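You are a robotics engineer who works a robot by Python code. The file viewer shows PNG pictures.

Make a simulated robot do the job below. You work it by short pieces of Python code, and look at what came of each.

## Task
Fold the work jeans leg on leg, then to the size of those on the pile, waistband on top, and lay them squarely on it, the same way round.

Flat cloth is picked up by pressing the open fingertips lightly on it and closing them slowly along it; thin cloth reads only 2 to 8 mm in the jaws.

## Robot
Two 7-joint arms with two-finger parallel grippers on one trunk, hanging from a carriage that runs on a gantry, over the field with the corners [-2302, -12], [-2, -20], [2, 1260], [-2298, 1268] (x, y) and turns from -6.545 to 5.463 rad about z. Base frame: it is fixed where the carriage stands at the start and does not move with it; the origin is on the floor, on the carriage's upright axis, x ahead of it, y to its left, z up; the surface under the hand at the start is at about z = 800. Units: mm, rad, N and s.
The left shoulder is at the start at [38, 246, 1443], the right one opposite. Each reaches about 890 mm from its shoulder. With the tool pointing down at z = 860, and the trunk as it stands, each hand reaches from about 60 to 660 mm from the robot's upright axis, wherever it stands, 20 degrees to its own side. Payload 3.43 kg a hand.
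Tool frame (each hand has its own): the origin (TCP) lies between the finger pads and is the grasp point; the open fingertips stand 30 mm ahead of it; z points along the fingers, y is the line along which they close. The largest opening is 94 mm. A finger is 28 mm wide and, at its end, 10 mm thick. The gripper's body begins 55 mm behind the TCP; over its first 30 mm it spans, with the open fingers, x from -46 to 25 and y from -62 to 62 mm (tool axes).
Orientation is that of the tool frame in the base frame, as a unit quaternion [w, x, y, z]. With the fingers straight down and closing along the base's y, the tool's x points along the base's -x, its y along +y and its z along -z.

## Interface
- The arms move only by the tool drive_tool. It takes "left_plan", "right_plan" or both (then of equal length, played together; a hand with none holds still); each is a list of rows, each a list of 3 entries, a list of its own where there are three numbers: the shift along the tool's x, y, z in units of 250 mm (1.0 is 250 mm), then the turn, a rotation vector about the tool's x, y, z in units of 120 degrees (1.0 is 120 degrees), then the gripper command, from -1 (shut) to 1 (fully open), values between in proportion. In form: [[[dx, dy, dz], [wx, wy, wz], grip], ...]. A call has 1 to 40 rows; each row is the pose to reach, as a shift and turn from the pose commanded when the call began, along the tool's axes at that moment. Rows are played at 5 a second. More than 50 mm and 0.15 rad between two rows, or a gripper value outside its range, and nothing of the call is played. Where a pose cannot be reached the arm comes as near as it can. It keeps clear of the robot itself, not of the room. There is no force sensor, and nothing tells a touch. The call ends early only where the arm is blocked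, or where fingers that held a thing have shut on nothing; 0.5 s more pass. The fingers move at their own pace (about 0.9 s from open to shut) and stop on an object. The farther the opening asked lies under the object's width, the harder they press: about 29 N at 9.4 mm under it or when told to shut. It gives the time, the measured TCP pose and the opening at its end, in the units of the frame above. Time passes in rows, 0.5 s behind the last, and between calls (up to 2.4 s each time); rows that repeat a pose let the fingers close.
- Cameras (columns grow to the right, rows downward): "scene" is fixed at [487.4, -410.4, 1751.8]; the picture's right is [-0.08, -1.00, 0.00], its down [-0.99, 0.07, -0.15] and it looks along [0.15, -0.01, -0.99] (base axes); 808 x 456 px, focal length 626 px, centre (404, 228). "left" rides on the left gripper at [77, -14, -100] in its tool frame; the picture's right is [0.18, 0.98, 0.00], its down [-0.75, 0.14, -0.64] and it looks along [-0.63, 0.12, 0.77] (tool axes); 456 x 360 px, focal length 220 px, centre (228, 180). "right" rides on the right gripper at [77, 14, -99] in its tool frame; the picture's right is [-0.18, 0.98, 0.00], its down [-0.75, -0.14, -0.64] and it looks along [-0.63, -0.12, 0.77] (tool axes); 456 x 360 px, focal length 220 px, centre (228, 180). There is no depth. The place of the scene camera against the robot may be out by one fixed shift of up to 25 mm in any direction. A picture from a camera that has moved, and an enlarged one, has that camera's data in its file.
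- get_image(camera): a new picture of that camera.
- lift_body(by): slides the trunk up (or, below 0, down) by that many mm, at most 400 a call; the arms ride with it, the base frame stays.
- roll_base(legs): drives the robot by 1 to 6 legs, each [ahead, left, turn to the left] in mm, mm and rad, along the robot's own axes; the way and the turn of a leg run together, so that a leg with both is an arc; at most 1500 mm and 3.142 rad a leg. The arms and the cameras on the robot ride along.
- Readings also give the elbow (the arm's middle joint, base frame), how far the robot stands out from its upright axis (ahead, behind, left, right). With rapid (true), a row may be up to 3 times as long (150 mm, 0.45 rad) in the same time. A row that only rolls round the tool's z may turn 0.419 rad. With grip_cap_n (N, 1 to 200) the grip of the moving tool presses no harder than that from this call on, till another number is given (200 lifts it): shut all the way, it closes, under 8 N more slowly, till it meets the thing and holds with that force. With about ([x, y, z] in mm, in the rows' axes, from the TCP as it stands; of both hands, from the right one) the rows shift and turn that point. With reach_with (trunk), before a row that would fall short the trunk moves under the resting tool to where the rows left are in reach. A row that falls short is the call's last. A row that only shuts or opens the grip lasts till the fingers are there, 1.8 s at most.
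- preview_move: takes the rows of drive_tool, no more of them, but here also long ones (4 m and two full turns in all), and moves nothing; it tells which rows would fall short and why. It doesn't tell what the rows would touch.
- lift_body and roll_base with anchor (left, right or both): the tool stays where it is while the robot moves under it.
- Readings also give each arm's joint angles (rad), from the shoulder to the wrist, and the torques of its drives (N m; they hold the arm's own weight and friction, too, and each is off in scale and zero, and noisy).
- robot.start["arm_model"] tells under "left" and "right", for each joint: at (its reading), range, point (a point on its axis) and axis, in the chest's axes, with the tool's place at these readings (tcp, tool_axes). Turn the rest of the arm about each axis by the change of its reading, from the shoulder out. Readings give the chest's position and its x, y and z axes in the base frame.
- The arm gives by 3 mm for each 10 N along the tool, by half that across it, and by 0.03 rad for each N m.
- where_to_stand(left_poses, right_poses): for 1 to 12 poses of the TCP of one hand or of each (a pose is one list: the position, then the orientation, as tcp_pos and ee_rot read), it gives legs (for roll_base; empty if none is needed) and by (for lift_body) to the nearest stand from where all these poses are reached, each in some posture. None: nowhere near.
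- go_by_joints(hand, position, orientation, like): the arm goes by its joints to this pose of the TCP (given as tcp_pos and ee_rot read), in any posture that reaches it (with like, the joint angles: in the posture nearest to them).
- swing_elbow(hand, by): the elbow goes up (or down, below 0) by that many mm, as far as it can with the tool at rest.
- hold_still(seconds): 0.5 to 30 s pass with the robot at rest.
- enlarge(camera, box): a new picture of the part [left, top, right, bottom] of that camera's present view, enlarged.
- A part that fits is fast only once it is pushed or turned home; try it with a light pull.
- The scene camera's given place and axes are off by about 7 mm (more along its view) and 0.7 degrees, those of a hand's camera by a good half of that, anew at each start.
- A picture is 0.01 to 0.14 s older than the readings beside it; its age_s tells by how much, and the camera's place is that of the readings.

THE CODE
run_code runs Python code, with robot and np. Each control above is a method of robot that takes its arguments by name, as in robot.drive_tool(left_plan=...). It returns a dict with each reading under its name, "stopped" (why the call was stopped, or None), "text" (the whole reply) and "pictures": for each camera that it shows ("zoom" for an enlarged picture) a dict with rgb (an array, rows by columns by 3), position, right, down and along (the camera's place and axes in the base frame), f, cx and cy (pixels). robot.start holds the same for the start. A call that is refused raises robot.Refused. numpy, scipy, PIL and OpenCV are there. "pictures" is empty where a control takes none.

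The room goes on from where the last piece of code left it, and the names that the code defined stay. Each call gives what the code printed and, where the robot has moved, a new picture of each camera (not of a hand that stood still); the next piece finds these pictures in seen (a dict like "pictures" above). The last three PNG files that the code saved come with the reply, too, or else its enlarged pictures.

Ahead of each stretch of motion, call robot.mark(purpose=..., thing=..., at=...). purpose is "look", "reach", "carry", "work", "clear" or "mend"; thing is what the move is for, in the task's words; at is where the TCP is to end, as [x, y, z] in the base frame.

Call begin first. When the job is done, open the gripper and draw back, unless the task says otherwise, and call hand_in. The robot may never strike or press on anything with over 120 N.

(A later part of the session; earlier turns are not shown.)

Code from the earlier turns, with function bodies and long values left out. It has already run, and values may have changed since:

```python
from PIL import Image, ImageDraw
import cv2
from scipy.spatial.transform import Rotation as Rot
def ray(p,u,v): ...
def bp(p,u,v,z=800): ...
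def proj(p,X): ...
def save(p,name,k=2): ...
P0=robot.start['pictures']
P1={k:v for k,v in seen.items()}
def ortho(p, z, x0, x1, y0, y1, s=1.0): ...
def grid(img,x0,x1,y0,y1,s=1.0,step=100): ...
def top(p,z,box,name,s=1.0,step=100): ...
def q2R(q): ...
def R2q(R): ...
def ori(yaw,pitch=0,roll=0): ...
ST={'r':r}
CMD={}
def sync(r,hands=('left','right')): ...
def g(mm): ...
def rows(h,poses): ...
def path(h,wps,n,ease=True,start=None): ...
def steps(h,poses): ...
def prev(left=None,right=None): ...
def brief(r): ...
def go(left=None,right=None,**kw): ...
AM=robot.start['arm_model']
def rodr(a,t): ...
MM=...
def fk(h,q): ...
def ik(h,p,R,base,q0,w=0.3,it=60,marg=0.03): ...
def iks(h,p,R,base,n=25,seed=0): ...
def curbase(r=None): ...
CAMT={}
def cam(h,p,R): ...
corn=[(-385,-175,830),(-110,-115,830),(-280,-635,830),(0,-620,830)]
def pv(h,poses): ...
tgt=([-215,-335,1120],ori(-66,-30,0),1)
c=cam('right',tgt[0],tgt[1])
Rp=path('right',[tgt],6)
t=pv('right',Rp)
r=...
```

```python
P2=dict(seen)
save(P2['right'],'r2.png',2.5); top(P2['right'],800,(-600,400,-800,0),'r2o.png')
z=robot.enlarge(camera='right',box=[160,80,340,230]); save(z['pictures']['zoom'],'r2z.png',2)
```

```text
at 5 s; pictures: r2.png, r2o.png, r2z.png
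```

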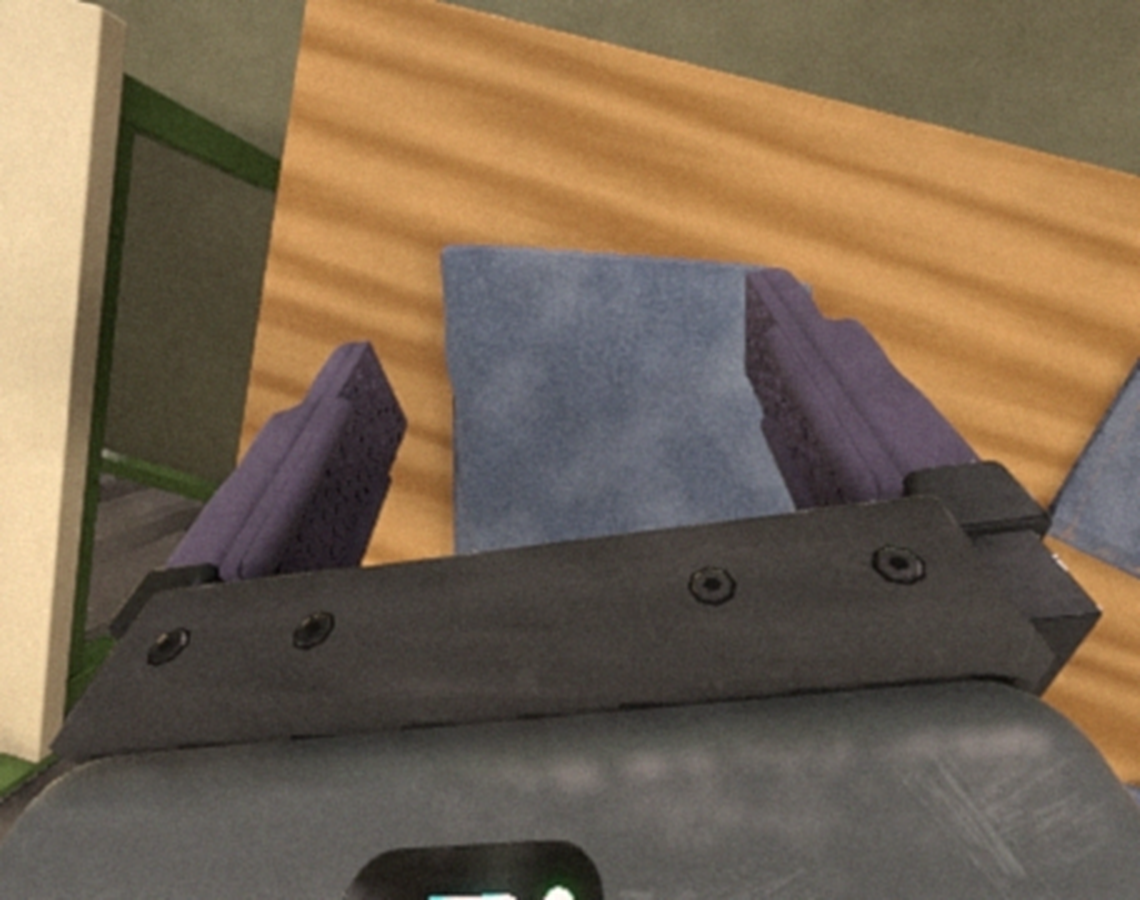

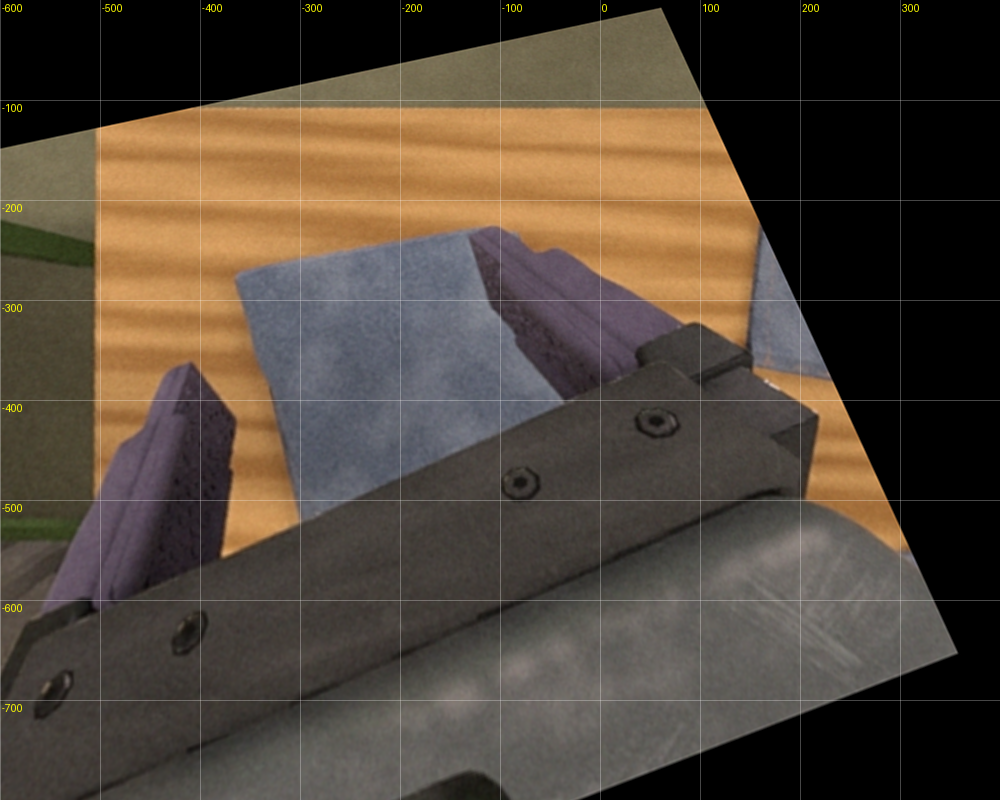

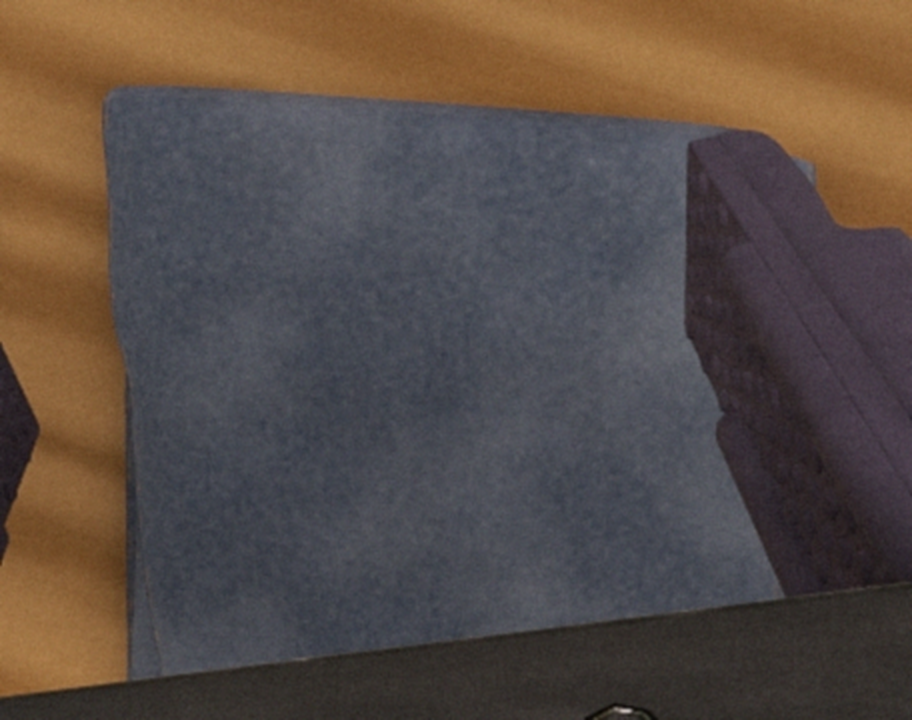

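```python
R2=P2['right']; R1=P1['right']; L1=P1['left']
print(R1['position'],R2['position'],L1['position'])
for z in (700,800,900,1000):
    print(z,[bp(R2,u,v,z).round()[:2].tolist() for u,v in [(41,4),(15,303),(50,8),(27,295)]])
top(R2,800,(-1000,0,-1200,0),'a.png',0.8)
z=robot.enlarge(camera='left',box=[0,0,76,60]); save(z['pictures']['zoom'],'b.png',1.5); ZL=z['pictures']['zoom']
im=Image.fromarray(R1['rgb']).crop((150,60,330,220)).resize((1080,960),Image.LANCZOS); im.save('c.png')
```

```text
[-240.8 -374.  1192. ] [-207.7 -314.2 1244.2] [ 185.3 -421.4 1180.3]
700 [[-768.0, -136.0], [-775.0, -987.0], [-744.0, -140.0], [-737.0, -945.0]]
800 [[-665.0, -169.0], [-670.0, -864.0], [-646.0, -172.0], [-640.0, -829.0]]
900 [[-562.0, -202.0], [-566.0, -740.0], [-547.0, -204.0], [-543.0, -713.0]]
1000 [[-459.0, -234.0], [-462.0, -616.0], [-448.0, -236.0], [-445.0, -597.0]]
at 5 s; pictures: a.png, b.png, c.png
```

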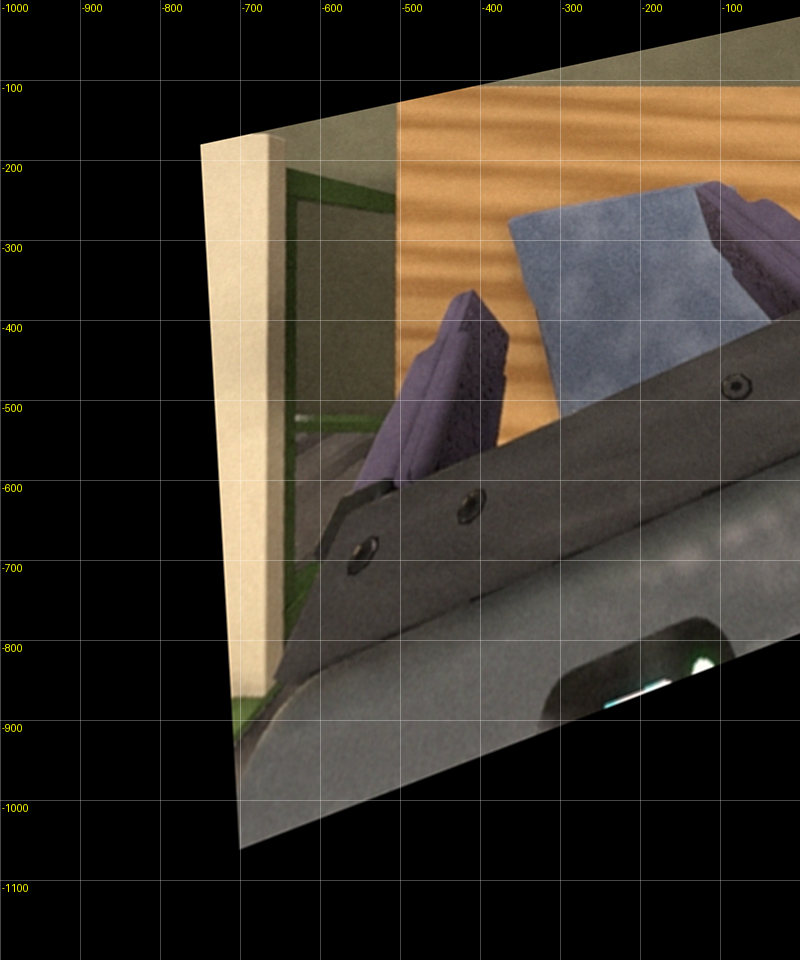

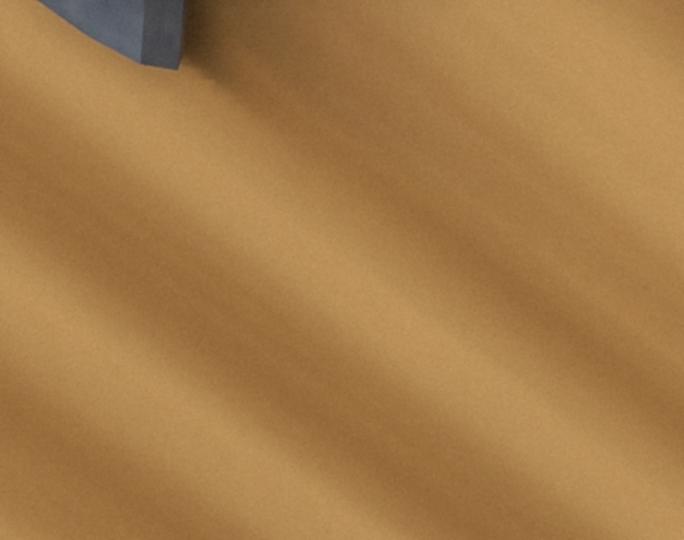

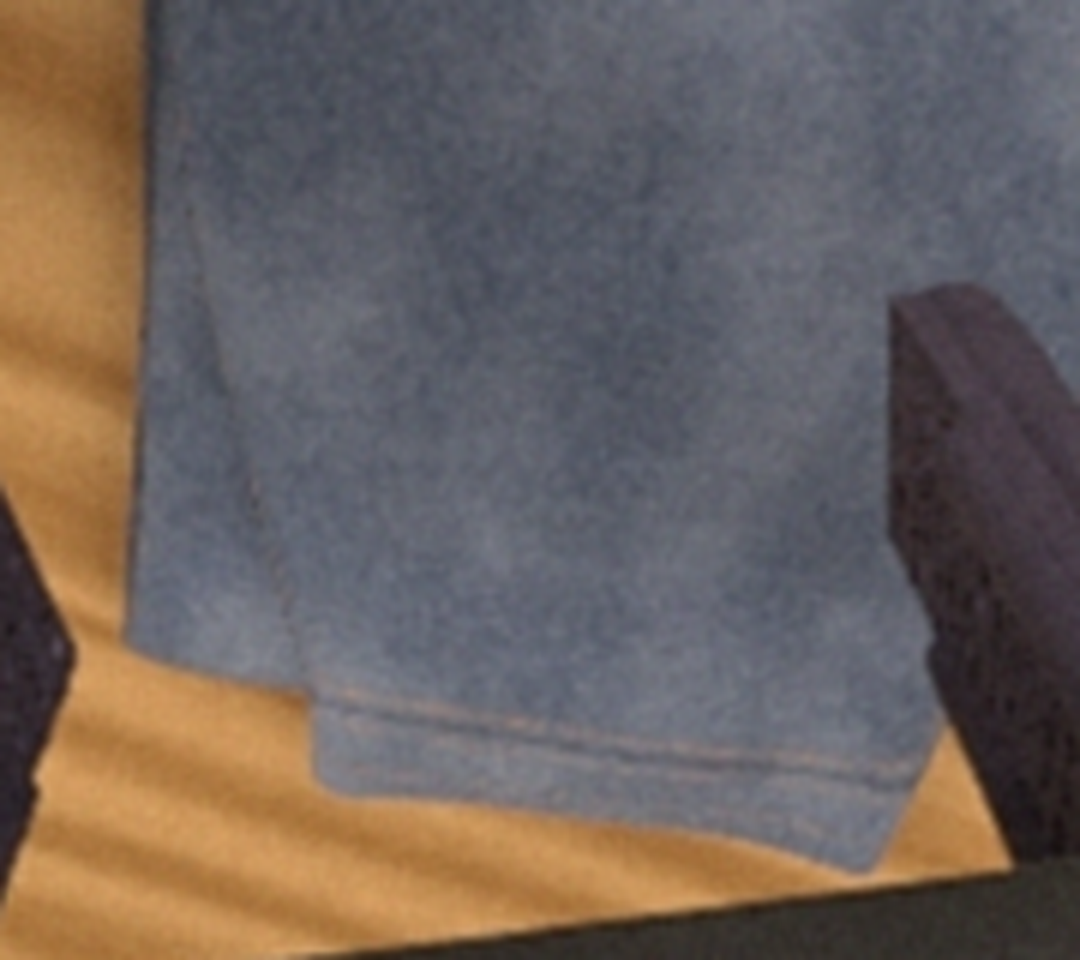

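```python
def tri(obs):
    A=np.zeros((3,3)); b=np.zeros(3)
    for p,u,v in obs:
        d=ray(p,u,v); d/=np.linalg.norm(d); M=np.eye(3)-np.outer(d,d); A+=M; b+=M@p['position']
    X=np.linalg.solve(A,b); return X.round(1),[ (proj(p,X)-[u,v]).round(1).tolist() for p,u,v in obs]
print('pile corner',tri([(R1,294.5,204.5),(L1,15.6,7.1)]))
# table check: far hem inner corner seen by left (P1) ; near hem inner corner seen by right (P1,P2)
print('hem corner',tri([(R1,437.6,121),(R2,420,212)]))
print(bp(R1,437.6,121),bp(R2,420,212), bp(L1,138,37), bp(L1,78,117))
for z in (820,830,840):
    print(z,[bp(R2,u,v,z).round()[:2].tolist() for u,v in [(177,98.5),(320,110)]],[bp(R1,u,v,z).round()[:2].tolist() for u,v in [(171,167),(203,192),(294.5,204.5),(362,58)]])
# mosaic
box=(-520,1320,-900,-80)
acc=np.zeros((820,1840,3),np.uint8)
def handmask(p):
    m=np.full((360,456,3),255,np.uint8); rgb=p['rgb'].astype(int)
    return m
def mos(items,box,s=1.0):
    acc=None
    for p,z,poly in items:
        q=dict(p); m=np.full(p['rgb'].shape,255,np.uint8)
        if poly is not None: cv2.fillPoly(m,[np.array(poly,np.int32)],(0,0,0))
        q['rgb']=m; mk=ortho(q,z,*box,s)[...,0]>250; o=ortho(p,z,*box,s)
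        if acc is None: acc=np.zeros_like(o)
        acc[mk]=o[mk]
    return grid(acc,*box,s)
PR=[(0,360),(0,300),(45,235),(100,160),(135,133),(150,133),(165,168),(147,224),(315,202),(296,150),(296,105),(315,104),(350,128),(395,182),(425,205),(445,245),(456,300),(456,360)]
PL=[(0,360),(0,290),(14,250),(34,200),(60,192),(105,136),(138,114),(155,116),(155,160),(132,214),(297,236),(282,175),(296,142),(310,142),(338,175),(372,235),(392,255),(404,305),(456,350),(456,360)]
mos([(P0['left'],802,PL),(P0['right'],802,PR),(L1,802,PL),(R2,802,PR),(R1,802,PR),(P0['scene'],802,None)],box,0.9).save('m.png')
```

```text
pile corner (array([  -7.2, -609.2,  825.2]), [[-0.1, 0.1], [0.1, -0.2]])
hem corner (array([ 173.5, -363.6,  773.7]), [[0.2, 0.8], [-0.5, -0.7]])
[ 145.85406039 -363.21171955  800.        ] [ 153.69177739 -362.00046712  800.        ] [ 118.90276675 -543.1244126   800.        ] [  96.05290165 -729.11300675  800.        ]
820 [[-358.0, -275.0], [-98.0, -231.0]] [[-276.0, -619.0], [-199.0, -654.0], [-4.0, -612.0], [-54.0, -333.0]]
830 [[-355.0, -276.0], [-101.0, -233.0]] [[-275.0, -612.0], [-200.0, -646.0], [-10.0, -606.0], [-59.0, -334.0]]
840 [[-351.0, -277.0], [-104.0, -235.0]] [[-274.0, -605.0], [-202.0, -639.0], [-17.0, -599.0], [-64.0, -335.0]]
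at 5 s; pictures: m.png
```

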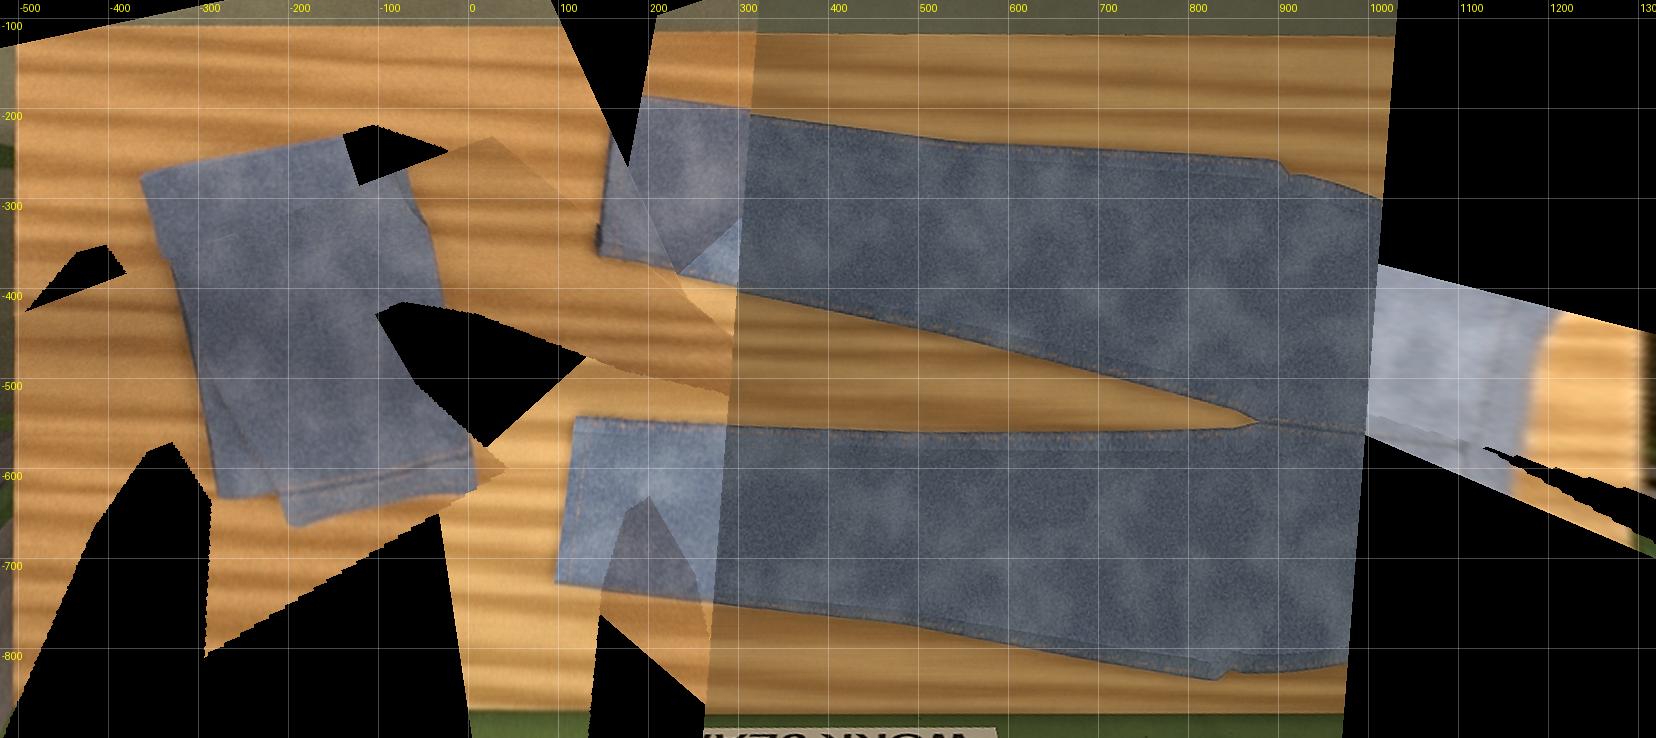

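```python
def emu(pose,base):
    """world pose under a future base -> equivalent pose under the present base"""
    cb=curbase(); Rf=Rot.from_euler('z',base[2]); Rc=Rot.from_euler('z',cb[2])
    p=Rc.apply(Rf.inv().apply(np.array(pose[0],float)-[base[0],base[1],base[3]]))+[cb[0],cb[1],cb[3]]
    return (p,Rc*Rf.inv()*pose[1],pose[2])
def track(h,poses,bases,q0,verbose=True):
    q=np.array(q0); out=[]
    for i,ps in enumerate(poses):
        b=bases[i] if isinstance(bases,list) else bases
        q,e,a,pts=ik(h,ps[0],ps[1],b,q); out.append((q.copy(),e,a,pts))
        if verbose: print(i,np.round(ps[0]),q.round(2),round(e,1),round(a,3),'elb',pts[3].round())
    return out
def pv2(left=None,right=None):
    kw={}
    if left: kw['left_plan']=rows('left',left)
    if right: kw['right_plan']=rows('right',right)
    return robot.preview_move(**kw)['text']
for dz in (120,150,180):
    Lp=path('left',[([195,-277,830+dz],ori(-97),g(70))],10)
    Rp=path('right',[([128,-692,830+dz],ori(-7),g(70))],14)
    print(dz,pv2(left=Lp),'|',pv2(right=Rp))
_=track('left',Lp,curbase(),r['left_joint angles'])
_=track('right',Rp,curbase(),r['right_joint angles'])
```

```text
120 left hand would fall short: row 3, 4, 5, 6, 7, 8, 9, 10 (row 3: the arm would meet the robot's body; short by 27.0 mm and 0.07 rad; another posture of the arm reaches the last pose; with reach_with the robot looks for a place from which the rows are in reach) | right hand would fall short: row 14 (row 14: joint 3 at its end (1 is at the shoulder); short by 11.0 mm and 0.017 rad; another posture of the arm reaches the last pose; with reach_with the robot looks for a place from which the rows are in reach)
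150 left hand would fall short: row 3, 4, 5, 6, 7, 8, 9, 10 (row 3: the arm would meet the robot's body; short by 21.0 mm and 0.07 rad; another posture of the arm reaches the last pose; with reach_with the robot looks for a place from which the rows are in reach) | every row is in reach
180 left hand would fall short: row 2, 3, 4, 5, 6, 7, 8, 9, 10 (row 2: the arm would meet the robot's body; short by 8.0 mm and 0.017 rad; another posture of the arm reaches the last pose; with reach_with the robot looks for a place from which the rows are in reach) | every row is in reach
0 [ 235. -467. 1076.] [ 0.54 -0.24 -0.6   1.31  0.36 -1.91  0.25] 0.0 0.0 elb [ 245. -119. 1181.]
1 [ 231. -450. 1070.] [ 0.49 -0.21 -0.62  1.39  0.34 -1.93  0.22] 0.0 0.0 elb [ 246. -103. 1169.]
2 [ 227. -428. 1062.] [ 0.42 -0.18 -0.64  1.48  0.32 -1.94  0.18] 0.0 0.0 elb [ 247.  -83. 1155.]
3 [ 222. -404. 1054.] [ 0.36 -0.14 -0.65  1.57  0.29 -1.95  0.13] 0.0 0.0 elb [ 247.  -60. 1143.]
4 [ 216. -378. 1045.] [ 0.29 -0.1  -0.67  1.66  0.27 -1.96  0.08] 0.0 0.0 elb [ 247.  -35. 1131.]
5 [ 211. -353. 1036.] [ 0.22 -0.06 -0.68  1.74  0.24 -1.96  0.03] 0.0 0.0 elb [ 247.   -9. 1122.]
6 [ 206. -328. 1028.] [ 0.15 -0.02 -0.7   1.81  0.22 -1.95 -0.01] 0.0 0.0 elb [ 246.   15. 1115.]
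7 [ 201. -307. 1020.] [ 0.09  0.01 -0.71  1.87  0.2  -1.94 -0.06] 0.0 0.0 elb [ 246.   38. 1111.]
8 [ 198. -289. 1014.] [ 0.05  0.04 -0.71  1.92  0.18 -1.93 -0.09] 0.0 0.0 elb [ 246.   56. 1108.]
9 [ 195. -277. 1010.] [ 0.02  0.06 -0.72  1.94  0.17 -1.92 -0.12] 0.0 0.0 elb [ 246.   69. 1107.]
0 [-201. -349. 1116.] [ 1.95  1.31 -2.37  2.35 -1.43  0.22  2.62] 0.0 0.0 elb [-406. -426. 1466.]
1 [-182. -369. 1110.] [ 1.93  1.22 -2.36  2.29 -1.38  0.22  2.58] 0.0 0.0 elb [-383. -443. 1473.]
2 [-160. -393. 1102.] [ 1.9   1.12 -2.34  2.21 -1.33  0.23  2.52] 0.0 0.0 elb [-356. -460. 1479.]
3 [-134. -420. 1094.] [ 1.87  1.03 -2.32  2.12 -1.29  0.23  2.44] 0.0 0.0 elb [-326. -474. 1483.]
4 [-105. -450. 1085.] [ 1.84  0.93 -2.3   2.01 -1.25  0.23  2.35] 0.0 0.0 elb [-295. -486. 1484.]
5 [ -75. -481. 1075.] [ 1.81  0.83 -2.29  1.89 -1.21  0.24  2.24] 0.0 0.0 elb [-263. -495. 1483.]
6 [ -44. -514. 1065.] [ 1.78  0.74 -2.28  1.75 -1.17  0.25  2.13] 0.0 0.0 elb [-231. -501. 1480.]
7 [ -12. -546. 1055.] [ 1.74  0.65 -2.28  1.61 -1.12  0.27  2.  ] 0.0 0.0 elb [-199. -503. 1475.]
8 [  18. -577. 1045.] [ 1.71  0.56 -2.29  1.46 -1.08  0.3   1.88] 0.0 0.0 elb [-168. -503. 1467.]
9 [  47. -607. 1036.] [ 1.67  0.46 -2.31  1.29 -1.03  0.34  1.76] 0.0 0.0 elb [-137. -500. 1457.]
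10 [  73. -634. 1028.] [ 1.63  0.38 -2.33  1.12 -0.99  0.39  1.65] 0.0 0.0 elb [-108. -495. 1444.]
11 [  95. -658. 1020.] [ 1.59  0.29 -2.36  0.95 -0.94  0.46  1.56] 0.1 0.0 elb [ -81. -486. 1429.]
12 [ 114. -678. 1014.] [ 1.53  0.2  -2.41  0.77 -0.9   0.54  1.48] 0.0 0.0 elb [ -55. -475. 1411.]
13 [ 128. -692. 1010.] [ 1.48  0.13 -2.47  0.61 -0.87  0.64  1.44] 0.0 0.0 elb [ -35. -462. 1392.]
at 5 s; pictures: scene
```

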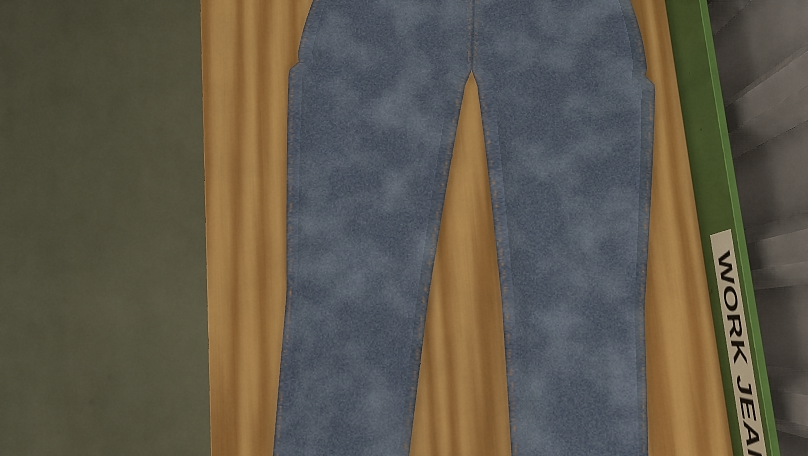

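```python
def marg(h,q): 
    R_=MM[h]['rng']; return np.minimum(q-R_[:,0],R_[:,1]-q).min()
def fam(h,p,R,base,n=40,top=8):
    S=iks(h,p,R,base,n); S.sort(key=lambda s:s[1][3][2]); last=None
    for q,pts in S:
        if last is not None and np.abs(q-last).max()<0.15: continue
        last=q; print(q.round(2),'marg',round(marg(h,q),2),'elb',pts[3].round())
    return S
b0=curbase()
print('left'); _=fam('left',[195,-277,1010],ori(-97),b0)
print('right'); _=fam('right',[128,-692,1010],ori(-7),b0)
```

```text
left
[-0.02  0.02 -0.65  1.95  0.   -1.92 -0.03] marg 0.09 elb [ 228.   72. 1107.]
[ 0.04  0.08 -0.76  1.94  0.25 -1.92 -0.16] marg 0.08 elb [ 255.   66. 1108.]
[-0.09 -0.12 -0.47  1.94 -0.42 -1.93  0.19] marg 0.07 elb [ 182.   68. 1110.]
[ 0.09  0.13 -0.84  1.93  0.45 -1.93 -0.25] marg 0.07 elb [ 274.   59. 1111.]
[ 0.18  0.17 -0.97  1.92  0.7  -1.96 -0.38] marg 0.05 elb [ 299.   44. 1117.]
[-0.12 -0.23 -0.34  1.91 -0.72 -1.96  0.33] marg 0.04 elb [ 150.   57. 1117.]
[ 1.22  0.26 -1.74  1.82 -1.41 -0.39  2.46] marg 0.06 elb [ 442. -145. 1326.]
right
[ 0.75  0.01  0.01  0.85 -0.01 -1.6  -0.9 ] marg 0.4 elb [ -59. -382. 1219.]
[ 0.81  0.06  0.05  0.75 -0.6  -1.56 -0.38] marg 0.45 elb [ -69. -403. 1235.]
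[ 0.84 -0.07 -0.02  0.7   0.72 -1.53 -1.56] marg 0.33 elb [ -27. -385. 1244.]
[ 0.96  0.14 -0.11  0.51 -0.98 -1.37  0.02] marg 0.47 elb [ -73. -436. 1278.]
[ 1.28 -0.05 -2.44  0.06 -1.09  0.78  1.12] marg 0.03 elb [   8. -415. 1327.]
[ 1.17  0.14 -0.51  0.18 -1.11 -0.98  0.23] marg 0.14 elb [ -49. -455. 1339.]
[ 1.18 -0.12  0.53  0.16  1.11 -0.97 -2.04] marg 0.13 elb [ 1.000e+00 -4.260e+02  1.341e+03]
[ 1.36  0.04 -2.26  0.28 -1.1   0.58  1.13] marg 0.24 elb [ -10. -439. 1355.]
[ 1.22  0.11 -0.59  0.06 -1.09 -0.89  0.21] marg 0.03 elb [ -36. -454. 1355.]
[ 1.36  0.05 -2.26  0.28 -1.1   0.58  1.13] marg 0.25 elb [ -11. -440. 1355.]
[ 1.5  -0.11  2.52  0.65  0.81  0.66  2.97] marg 0.03 elb [   3. -441. 1398.]
at 5 s; pictures: none, as the robot has not moved
```

```python
def short(t): return 'OK' if 'every row' in t else t.split('(1 is')[0].replace('hand would fall short','')[:150].split('; short')[0]
for hd in (-58.5,-70):
  for cz in (1446,1380,1320):
    b=(0,-15,np.radians(hd),cz)
    Lp=path('left',[emu(([205,-330,930],ori(-97),1),b),emu(([195,-277,828],ori(-97),1),b)],14)
    Rp=path('right',[emu(([110,-660,950],ori(-7),1),b),emu(([128,-692,828],ori(-7),1),b)],20)
    print(hd,cz,short(pv2(left=Lp)),'|',short(pv2(right=Rp)))
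```

```text
-58.5 1446 left : row 3, 4, 5, 6, 7, 8, 9, 10, 11, 12, 13, 14 (row 3: the arm would meet the robot's body | right : row 17, 18, 19, 20 (row 17: joint 3 at its end 
-58.5 1380 left : row 2, 3, 4, 5, 6, 7, 8, 9, 10, 11, 12, 13, 14 (row 2: the arm would meet the robot's body | right : row 19, 20 (row 19: joint 3 at its end 
-58.5 1320 left : row 2, 3, 4, 5, 6, 7, 8, 9, 10, 11, 12, 13, 14 (row 2: the arm would meet the robot's body | OK
-70 1446 OK | right : row 10, 13, 16, 17, 18, 19, 20 (row 10: the arm would meet the other arm
-70 1380 left : row 3, 4, 5, 6, 7, 8, 9, 10, 11, 12, 13, 14 (row 3: the arm would meet the robot's body | right : row 14, 15, 16, 17, 18, 19, 20 (row 14: the arm would meet the other arm
-70 1320 left : row 2, 3, 4, 5, 6, 7, 8, 9, 10, 11, 12, 13, 14 (row 2: the arm would meet the robot's body | right : row 17, 18, 19, 20 (row 17: the arm would meet the other arm
at 5 s; pictures: scene
```

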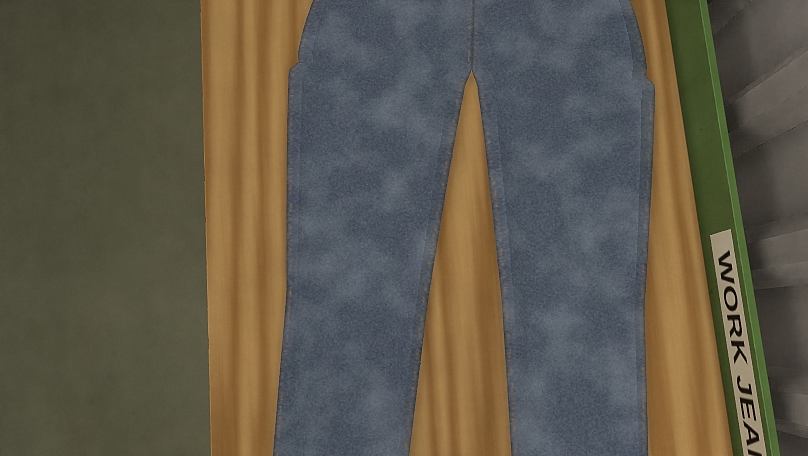

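```python
for via,ov in [([290,-400,1020],(-75,0,0)),([330,-380,1000],(-75,0,0)),([300,-400,1000],(-75,0,-15)),([300,-400,1000],(-75,0,15)),([270,-420,980],(-70,0,-20)),([340,-330,990],(-80,0,-20))]:
  for pt in (0,10):
    Lp=path('left',[(via,ori(*ov),1),([195,-277,996],ori(-97,pt),g(70))],14)
    print(via,ov,pt,short(pv2(left=Lp)))
```

```text
[290, -400, 1020] (-75, 0, 0) 0 left : row 5, 6, 7, 8, 9, 10, 11, 12, 13, 14 (row 5: the arm would meet the robot's body
[290, -400, 1020] (-75, 0, 0) 10 left : row 5, 6, 7, 8, 9, 10, 11, 12, 13, 14 (row 5: the arm would meet the robot's body
[330, -380, 1000] (-75, 0, 0) 0 left : row 8, 9, 10, 11, 12, 13, 14 (row 8: the arm would meet the robot's body
[330, -380, 1000] (-75, 0, 0) 10 left : row 8, 9, 10, 11, 12, 13, 14 (row 8: the arm would meet the robot's body
[300, -400, 1000] (-75, 0, -15) 0 left : row 3, 4, 5, 6, 7, 8, 9, 10, 11, 12, 13, 14 (row 3: the arm would meet the robot's body
[300, -400, 1000] (-75, 0, -15) 10 left : row 3, 4, 5, 6, 7, 8, 9, 10, 11, 12, 13, 14 (row 3: the arm would meet the robot's body
[300, -400, 1000] (-75, 0, 15) 0 left : row 10, 11, 12, 13, 14 (row 10: the arm would meet the robot's body
[300, -400, 1000] (-75, 0, 15) 10 OK
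[270, -420, 980] (-70, 0, -20) 0 left : row 2, 3, 4, 5, 6, 7, 8, 9, 10, 11, 12, 13, 14 (row 2: the arm would meet the robot's body
[270, -420, 980] (-70, 0, -20) 10 left : row 2, 3, 4, 5, 6, 7, 8, 9, 10, 11, 12, 13, 14 (row 2: the arm would meet the robot's body
[340, -330, 990] (-80, 0, -20) 0 left : row 2, 3, 4, 5, 6, 7, 8, 9, 10, 11, 12, 13, 14 (row 2: the arm would meet the robot's body
[340, -330, 990] (-80, 0, -20) 10 left : row 2, 3, 4, 5, 6, 7, 8, 9, 10, 11, 12, 13, 14 (row 2: the arm would meet the robot's body
at 5 s; pictures: scene
```

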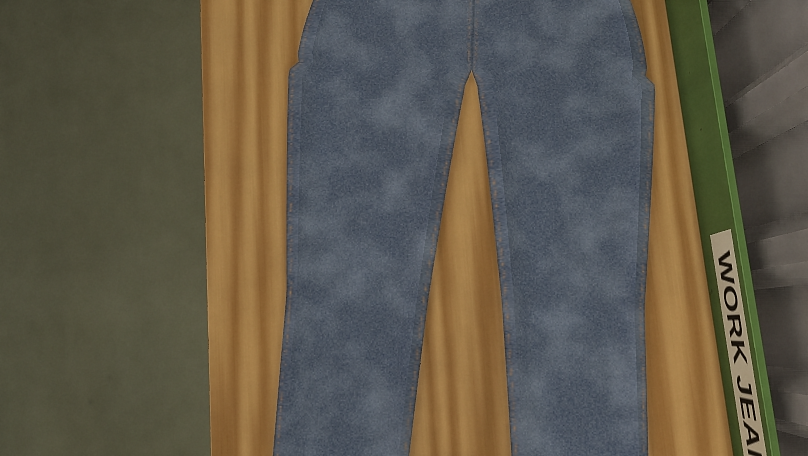

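```python
rad=np.radians
bA=(0,-2,rad(-58.5),1320); bF=(0,-15,rad(-110),1300); bG=(0,220,rad(-110),1400)
seq=[(([128,-692,870],ori(-7),1),bA),(([128,-692,828],ori(-7),1),bA),(([90,-687,920],ori(-7),1),bA),
     (([-400,-622,920],ori(-7,0,-10),1),(-230,20,rad(-84),1310)),
     (([-400,-622,920],ori(-7,0,-25),1),bF),(([-390,-560,1020],ori(-7,0,-25),1),bF),(([-380,-480,1080],ori(-7,0,-25),1),bF),
     (([-350,-245,1080],ori(-7,0,-25),1),(0,220,rad(-110),1300)),(([-340,-170,960],ori(-7,0,-35),1),(0,220,rad(-110),1300)),(([-335,-130,860],ori(-7,0,-45),1),(0,220,rad(-110),1300))]
E=[emu(p,b) for p,b in seq]
print(pv2(right=[([-100,-560,1040],ori(-30),1)]+E))
for q0 in ([1.48,0.13,-2.47,0.61,-0.87,0.64,1.44],[0.75,0,0,0.85,0,-1.6,-0.9]):
    print(); _=track('right',[s[0] for s in seq],[s[1] for s in seq],q0)
```

```text
right hand would fall short: row 3 (row 3: joint 3 at its end (1 is at the shoulder); short by 11.0 mm and 0.0 rad; another posture of the arm reaches the last pose; with reach_with the robot looks for a place from which the rows are in reach)

0 [ 128 -692  870] [ 1.44  0.11 -2.49  0.55 -0.84  0.66  1.44] 0.0 0.0 elb [ -30. -458. 1252.]
1 [ 128 -692  828] [ 1.25  0.   -2.54  0.23 -0.83  0.76  1.38] 4.3 0.01 elb [ -10. -424. 1190.]
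2 [  90 -687  920] [ 1.35  0.1  -1.45  0.06 -1.38 -0.11  0.61] 9.5 0.028 elb [ -18. -450. 1249.]
3 [-400 -622  920] [ 1.37 -0.02 -1.72  0.06 -1.33  0.08  0.34] 40.1 0.132 elb [-400. -370. 1238.]
4 [-400 -622  920] [ 1.36 -0.06 -1.6   0.06 -1.03  0.05 -0.08] 25.8 0.102 elb [-308. -295. 1228.]
5 [-390 -560 1020] [ 1.55 -0.06 -1.6   0.06 -1.34  0.09 -0.1 ] 69.5 0.227 elb [-313. -302. 1292.]
6 [-380 -480 1080] [ 1.63 -0.08 -1.97  0.06 -1.44  0.46 -0.04] 136.8 0.282 elb [-306. -303. 1308.]
7 [-350 -245 1080] [ 1.63 -0.16 -2.05  0.06 -1.44  0.52  0.05] 142.1 0.294 elb [-282.  -72. 1305.]
8 [-340 -170  960] [ 1.43 -0.   -1.45  0.06 -1.42  0.   -0.2 ] 179.2 0.579 elb [-330.  -60. 1258.]
9 [-335 -130  860] [ 0.93  0.31 -0.46  0.06 -1.14 -0.09 -1.22] 192.4 0.659 elb [-425.   34. 1128.]

0 [ 128 -692  870] [ 0.75  0.01  0.01  0.81 -0.   -1.56 -0.9 ] 0.0 0.0 elb [ -58. -383. 1094.]
1 [ 128 -692  828] [ 0.79  0.01  0.01  0.63 -0.   -1.42 -0.9 ] 0.0 0.0 elb [ -54. -390. 1104.]
2 [  90 -687  920] [ 0.66  0.04  0.05  1.11 -0.03 -1.77 -0.94] 0.1 0.0 elb [ -80. -369. 1071.]
3 [-400 -622  920] [ 0.52  0.01 -0.01  1.35 -0.2  -1.7  -1.14] 0.0 0.0 elb [-453. -240. 1032.]
4 [-400 -622  920] [ 0.67 -0.02 -0.06  1.09 -0.36 -1.32 -1.36] 0.0 0.0 elb [-317. -193. 1055.]
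5 [-390 -560 1020] [ 0.57 -0.14  0.11  1.54 -0.49 -1.7  -1.38] 0.1 0.0 elb [-275. -180. 1035.]
6 [-380 -480 1080] [ 0.49 -0.27  0.2   1.91 -0.49 -1.98 -1.51] 0.0 0.0 elb [-227. -168. 1025.]
7 [-350 -245 1080] [ 0.45 -0.25  0.09  1.94 -0.41 -1.98 -1.48] 0.1 0.0 elb [-226.   79. 1017.]
8 [-340 -170  960] [-0.05 -0.2   0.1   2.15 -0.49 -1.5  -1.47] 0.0 0.0 elb [-191.  230.  966.]
9 [-335 -130  860] [-0.34  0.09 -0.05  2.07 -0.25 -0.92 -1.43] 0.0 0.0 elb [-242.  355.  971.]
at 5 s; pictures: scene
```

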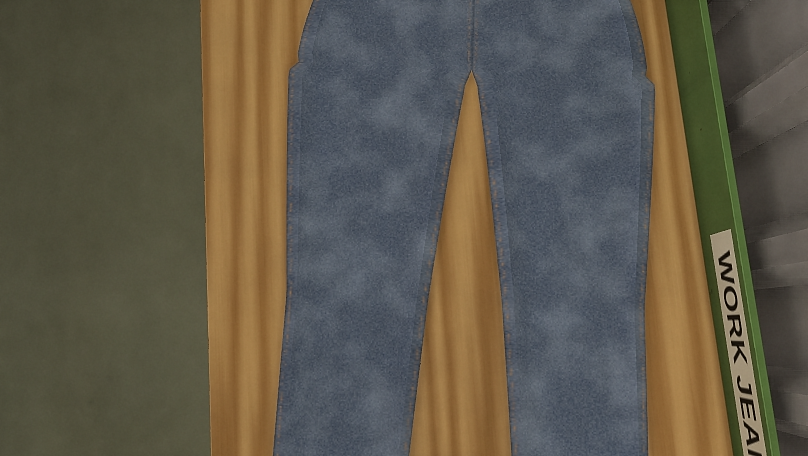

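```python
b0=curbase()
qL,e,a,pts=ik('left',[195,-277,985],ori(-97,5),b0,[0.14,0.15,-0.9,1.92,0.58,-1.94,-0.31]); print(qL.round(2),e,a,pts[3].round())
qR,e,a,pts=ik('right',[128,-692,985],ori(-7),b0,[0.75,0,0,0.85,0,-1.6,-0.9]); print(qR.round(2),e,a,pts[3].round())
print(ik('right',[128,-692,826],ori(-7),(b0[0],b0[1],b0[2],1336),qR)[:3])
def jpath(h,qa,qb,b):
    Rz=rodr([0,0,1],b[2]); o=np.array([b[0],b[1],b[3]])
    for t in np.linspace(0,1,9):
        p,T,pts,_=fk(h,np.array(qa)*(1-t)+np.array(qb)*t); print((Rz@p+o).round(),(Rz@T[:,2]).round(2),(Rz@pts[3]+o).round())
jpath('left',r['left_joint angles'],qL,b0); print(); jpath('right',r['right_joint angles'],qR,b0)
```

```text
[ 0.05  0.15 -0.88  1.92  0.6  -1.78 -0.38] 0.03973741880137975 0.00014115800152483165 [ 274.   76. 1109.]
[ 0.76  0.01  0.01  0.77 -0.   -1.53 -0.9 ] 0.03409439613295031 4.175492357959566e-05 [ -57. -384. 1222.]
(array([ 0.83487388,  0.00706327,  0.00558105,  0.4974166 , -0.00205646,
       -1.33220556, -0.90478875]), np.float64(0.06524788221652894), 9.020735411360573e-05)
[ 240. -481. 1081.] [-0. -0. -1.] [ 244. -131. 1191.]
[ 244. -462. 1064.] [ 0.01 -0.02 -1.  ] [ 250. -110. 1174.]
[ 245. -440. 1047.] [ 0.02 -0.03 -1.  ] [ 255.  -86. 1158.]
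[ 243. -417. 1032.] [ 0.03 -0.05 -1.  ] [ 259.  -62. 1145.]
[ 238. -392. 1019.] [ 0.03 -0.06 -1.  ] [ 263.  -36. 1133.]
[ 230. -366. 1007.] [ 0.03 -0.07 -1.  ] [ 266.   -9. 1123.]
[ 221. -337.  998.] [ 0.02 -0.08 -1.  ] [ 269.   19. 1116.]
[ 209. -308.  990.] [ 0.01 -0.08 -1.  ] [ 271.   48. 1111.]
[ 195. -277.  985.] [-0.01 -0.09 -1.  ] [ 274.   76. 1109.]

[-213. -337. 1120.] [-0.2   0.46 -0.87] [-421. -414. 1460.]
[-100. -474. 1120.] [ 0.01  0.08 -1.  ] [-372. -451. 1468.]
[  41. -578. 1170.] [ 0.3  -0.23 -0.93] [-318. -479. 1459.]
[ 169. -649. 1256.] [ 0.54 -0.46 -0.7 ] [-262. -497. 1435.]
[ 243. -708. 1342.] [ 0.62 -0.64 -0.46] [-209. -501. 1400.]
[ 251. -772. 1377.] [ 0.5  -0.78 -0.37] [-160. -492. 1357.]
[ 212. -823. 1317.] [ 0.29 -0.8  -0.52] [-119. -469. 1311.]
[ 161. -811. 1166.] [ 0.09 -0.55 -0.83] [ -84. -432. 1265.]
[ 128. -692.  985.] [ 0. -0. -1.] [ -57. -384. 1222.]
at 5 s; pictures: none, as the robot has not moved
```

```python
robot.mark(purpose="reach", thing="work jeans (near hem)", at=[195,-277,985])
r=robot.go_by_joints(hand='left',position=[195,-277,985],orientation=R2q(ori(-97,5)),like=qL.tolist()); sync(r); brief(r)
robot.mark(purpose="reach", thing="work jeans (far hem)", at=[128,-692,985])
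try:
    r=robot.go_by_joints(hand='right',position=[128,-692,985],orientation=R2q(ori(-7)),like=qR.tolist()); sync(r); brief(r)
except robot.Refused as e: print('refused',e)
```

```text
Traceback (most recent call last):
  File "code20", line 3, in <module>
    r=robot.go_by_joints(hand='left',position=[195,-277,985],orientation=R2q(ori(-97,5)),like=qL.tolist()); sync(r); brief(r)
Refused: it found no way there; nothing moved
at 5 s; pictures: scene
```

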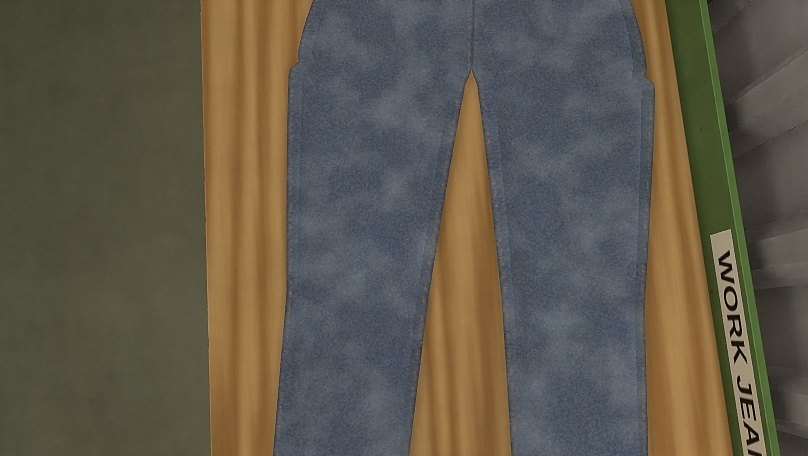

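```python
bA=(b0[0],b0[1],b0[2],1336)
for via,ov in [([300,-400,1000],(-75,0,15)),([280,-400,1020],(-75,0,20)),([260,-400,1020],(-75,5,20)),([290,-400,1020],(-70,5,25))]:
  for pt in (5,10,15):
    Lp=path('left',[(via,ori(*ov),1),([195,-277,985],ori(-97,pt),g(70))],12)
    ex=[emu(([195,-277,850],ori(-97,pt),g(70)),bA),emu(([195,-277,826],ori(-97,pt),g(70)),bA),emu(([185,-277,860],ori(-97,pt),g(70)),bA),emu(([175,-275,900],ori(-97,pt),g(70)),bA)]
    print(via,ov,pt,short(pv2(left=Lp+ex)))
```

```text
[300, -400, 1000] (-75, 0, 15) 5 left : row 16 (row 16: the arm would meet the robot's body
[300, -400, 1000] (-75, 0, 15) 10 OK
[300, -400, 1000] (-75, 0, 15) 15 OK
[280, -400, 1020] (-75, 0, 20) 5 left : row 16 (row 16: the arm would meet the robot's body
[280, -400, 1020] (-75, 0, 20) 10 OK
[280, -400, 1020] (-75, 0, 20) 15 OK
[260, -400, 1020] (-75, 5, 20) 5 left : row 16 (row 16: the arm would meet the robot's body
[260, -400, 1020] (-75, 5, 20) 10 OK
[260, -400, 1020] (-75, 5, 20) 15 OK
[290, -400, 1020] (-70, 5, 25) 5 left : row 16 (row 16: the arm would meet the robot's body
[290, -400, 1020] (-70, 5, 25) 10 OK
[290, -400, 1020] (-70, 5, 25) 15 OK
at 5 s; pictures: scene
```

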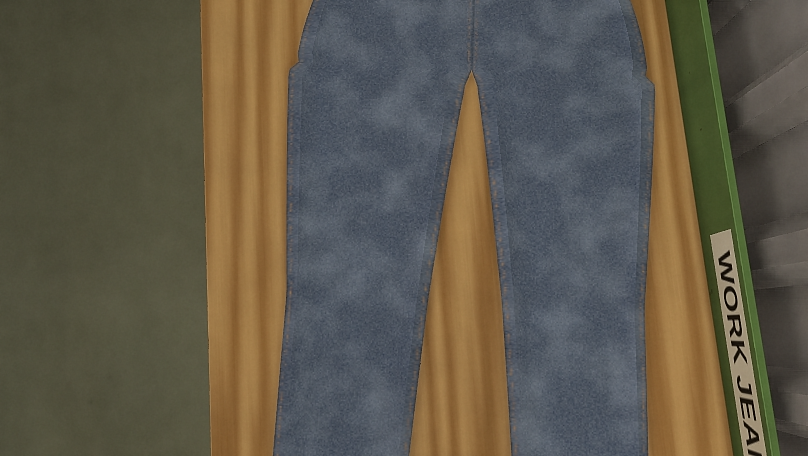

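```python
robot.mark(purpose="reach", thing="work jeans (near hem)", at=[195,-277,985])
Lp=path('left',[([260,-400,1020],ori(-75,5,20),g(85)),([195,-277,985],ori(-97,7),g(70))],11); print(steps('left',Lp))
r=go(left=Lp)
robot.mark(purpose="reach", thing="work jeans (far hem)", at=[128,-692,985])
try:
    r=robot.go_by_joints(hand='right',position=[128,-692,985],orientation=R2q(ori(-7)),like=qR.tolist()); sync(r,('right',)); brief(r)
except robot.Refused as e: print('refused',e)
```

```text
(np.float64(28.1), 0.112)
t 7.3 stopped None base [-0.8, -1.5, -1.02] chest [-1.6, -0.2, 1443.0]
left [195.8, -277.0, 985.6] cmd [ 195. -277.  985.] dang 0.002 w 70.9 elbow [233.0, 100.0, 1103.0] 
   q [-0.082, 0.075, -0.656, 1.965, 0.07, -1.731, -0.082] 
   tq [5.3, -4.54, 0.77, 7.73, -0.07, 0.18, 0.04]
right [-214.7, -335.8, 1119.9] cmd [-215. -335. 1120.] dang 0.003 w 94.0 elbow [-421.0, -412.0, 1463.0] 
   q [2.047, 1.358, -2.454, 2.384, -1.456, 0.234, 2.639] 
   tq [9.01, -5.65, 5.94, 2.71, -0.44, 0.43, 0.0]
EXTRA ["left joints allow a turn about the tool's z of: [2.618, -3.84]"]
t 13.2 stopped None base [-0.8, -1.5, -1.02] chest [-1.6, -0.0, 1443.1]
left [195.7, -276.9, 984.8] cmd [ 195. -277.  985.] dang 0.002 w 70.9 elbow [233.0, 100.0, 1103.0] 
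   q [-0.082, 0.073, -0.654, 1.962, 0.063, -1.731, -0.075] 
   tq [5.22, -5.0, 0.67, 7.33, -0.11, 0.24, -0.03]
right [127.9, -691.9, 984.9] cmd [ 127.9 -691.9  984.9] dang 0.0 w 94.0 elbow [-61.0, -387.0, 1223.0] 
   q [0.775, 0.017, 0.01, 0.749, -0.119, -1.527, -0.799] 
   tq [24.2, 0.82, 0.3, 10.25, 0.01, -0.01, -0.03]
at 13 s; pictures: scene, right, left
```

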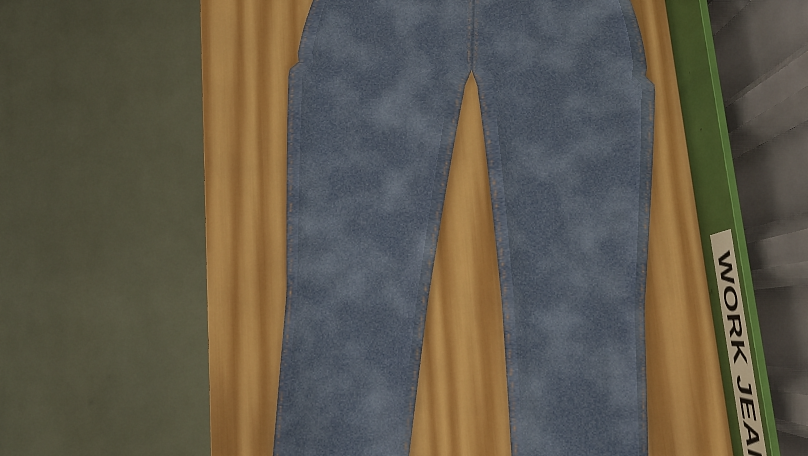

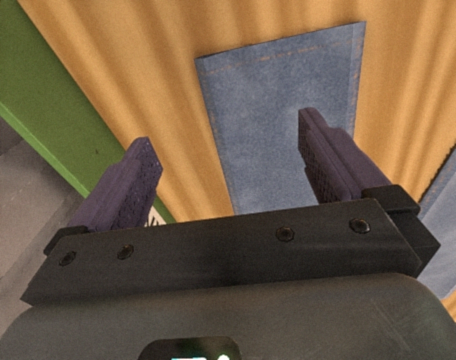

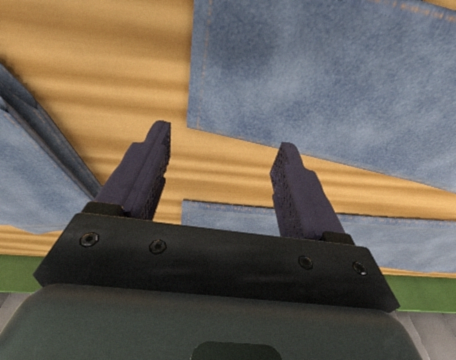

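```python
P3=dict(seen); R3=P3['right']; L3=P3['left']
def zoom(camera,box,name=None,k=2):
    z=robot.enlarge(camera=camera,box=box)['pictures']['zoom']
    if name: save(z,name,k)
    return z
zr=zoom('right',[180,0,380,158],'zr.png'); zl=zoom('left',[0,40,228,220],'zl.png')
print({k:v for k,v in zr.items() if k!='rgb'})
print('far inner',tri([(R3,366,22),(L3,182.5,201),(L1,138,37)]))
print('far outer',tri([(R3,195,58),(L1,78,117)]))
print('near inner',tri([(L3,187.5,127),(R1,437.6,121),(R2,420,212)]))
mos([(R3,804,PR),(L3,804,PL)],(-100,400,-800,-150),1.6).save('m.png')
```

```text
{'position': array([  53.9, -668.3, 1084.1]), 'right': array([0.3051, 0.9523, 0.0016]), 'down': array([ 0.7302, -0.2351,  0.6415]), 'along': array([ 0.6112, -0.1945, -0.7671]), 'f': 500.1, 'cx': 109.5, 'cy': 410.1, 'age_s': 0.035}
far inner (array([ 118. , -540. ,  807.9]), [[-0.8, 2.1], [0.3, -0.1], [-1.3, -1.6]])
far outer (array([  95.6, -720.8,  807.9]), [[-0.4, 2.8], [-1.0, -1.6]])
near inner (array([ 140.5, -362.7,  811. ]), [[-0.1, -1.2], [2.8, 0.7], [-2.6, 0.3]])
at 13 s; pictures: zr.png, zl.png, m.png
```

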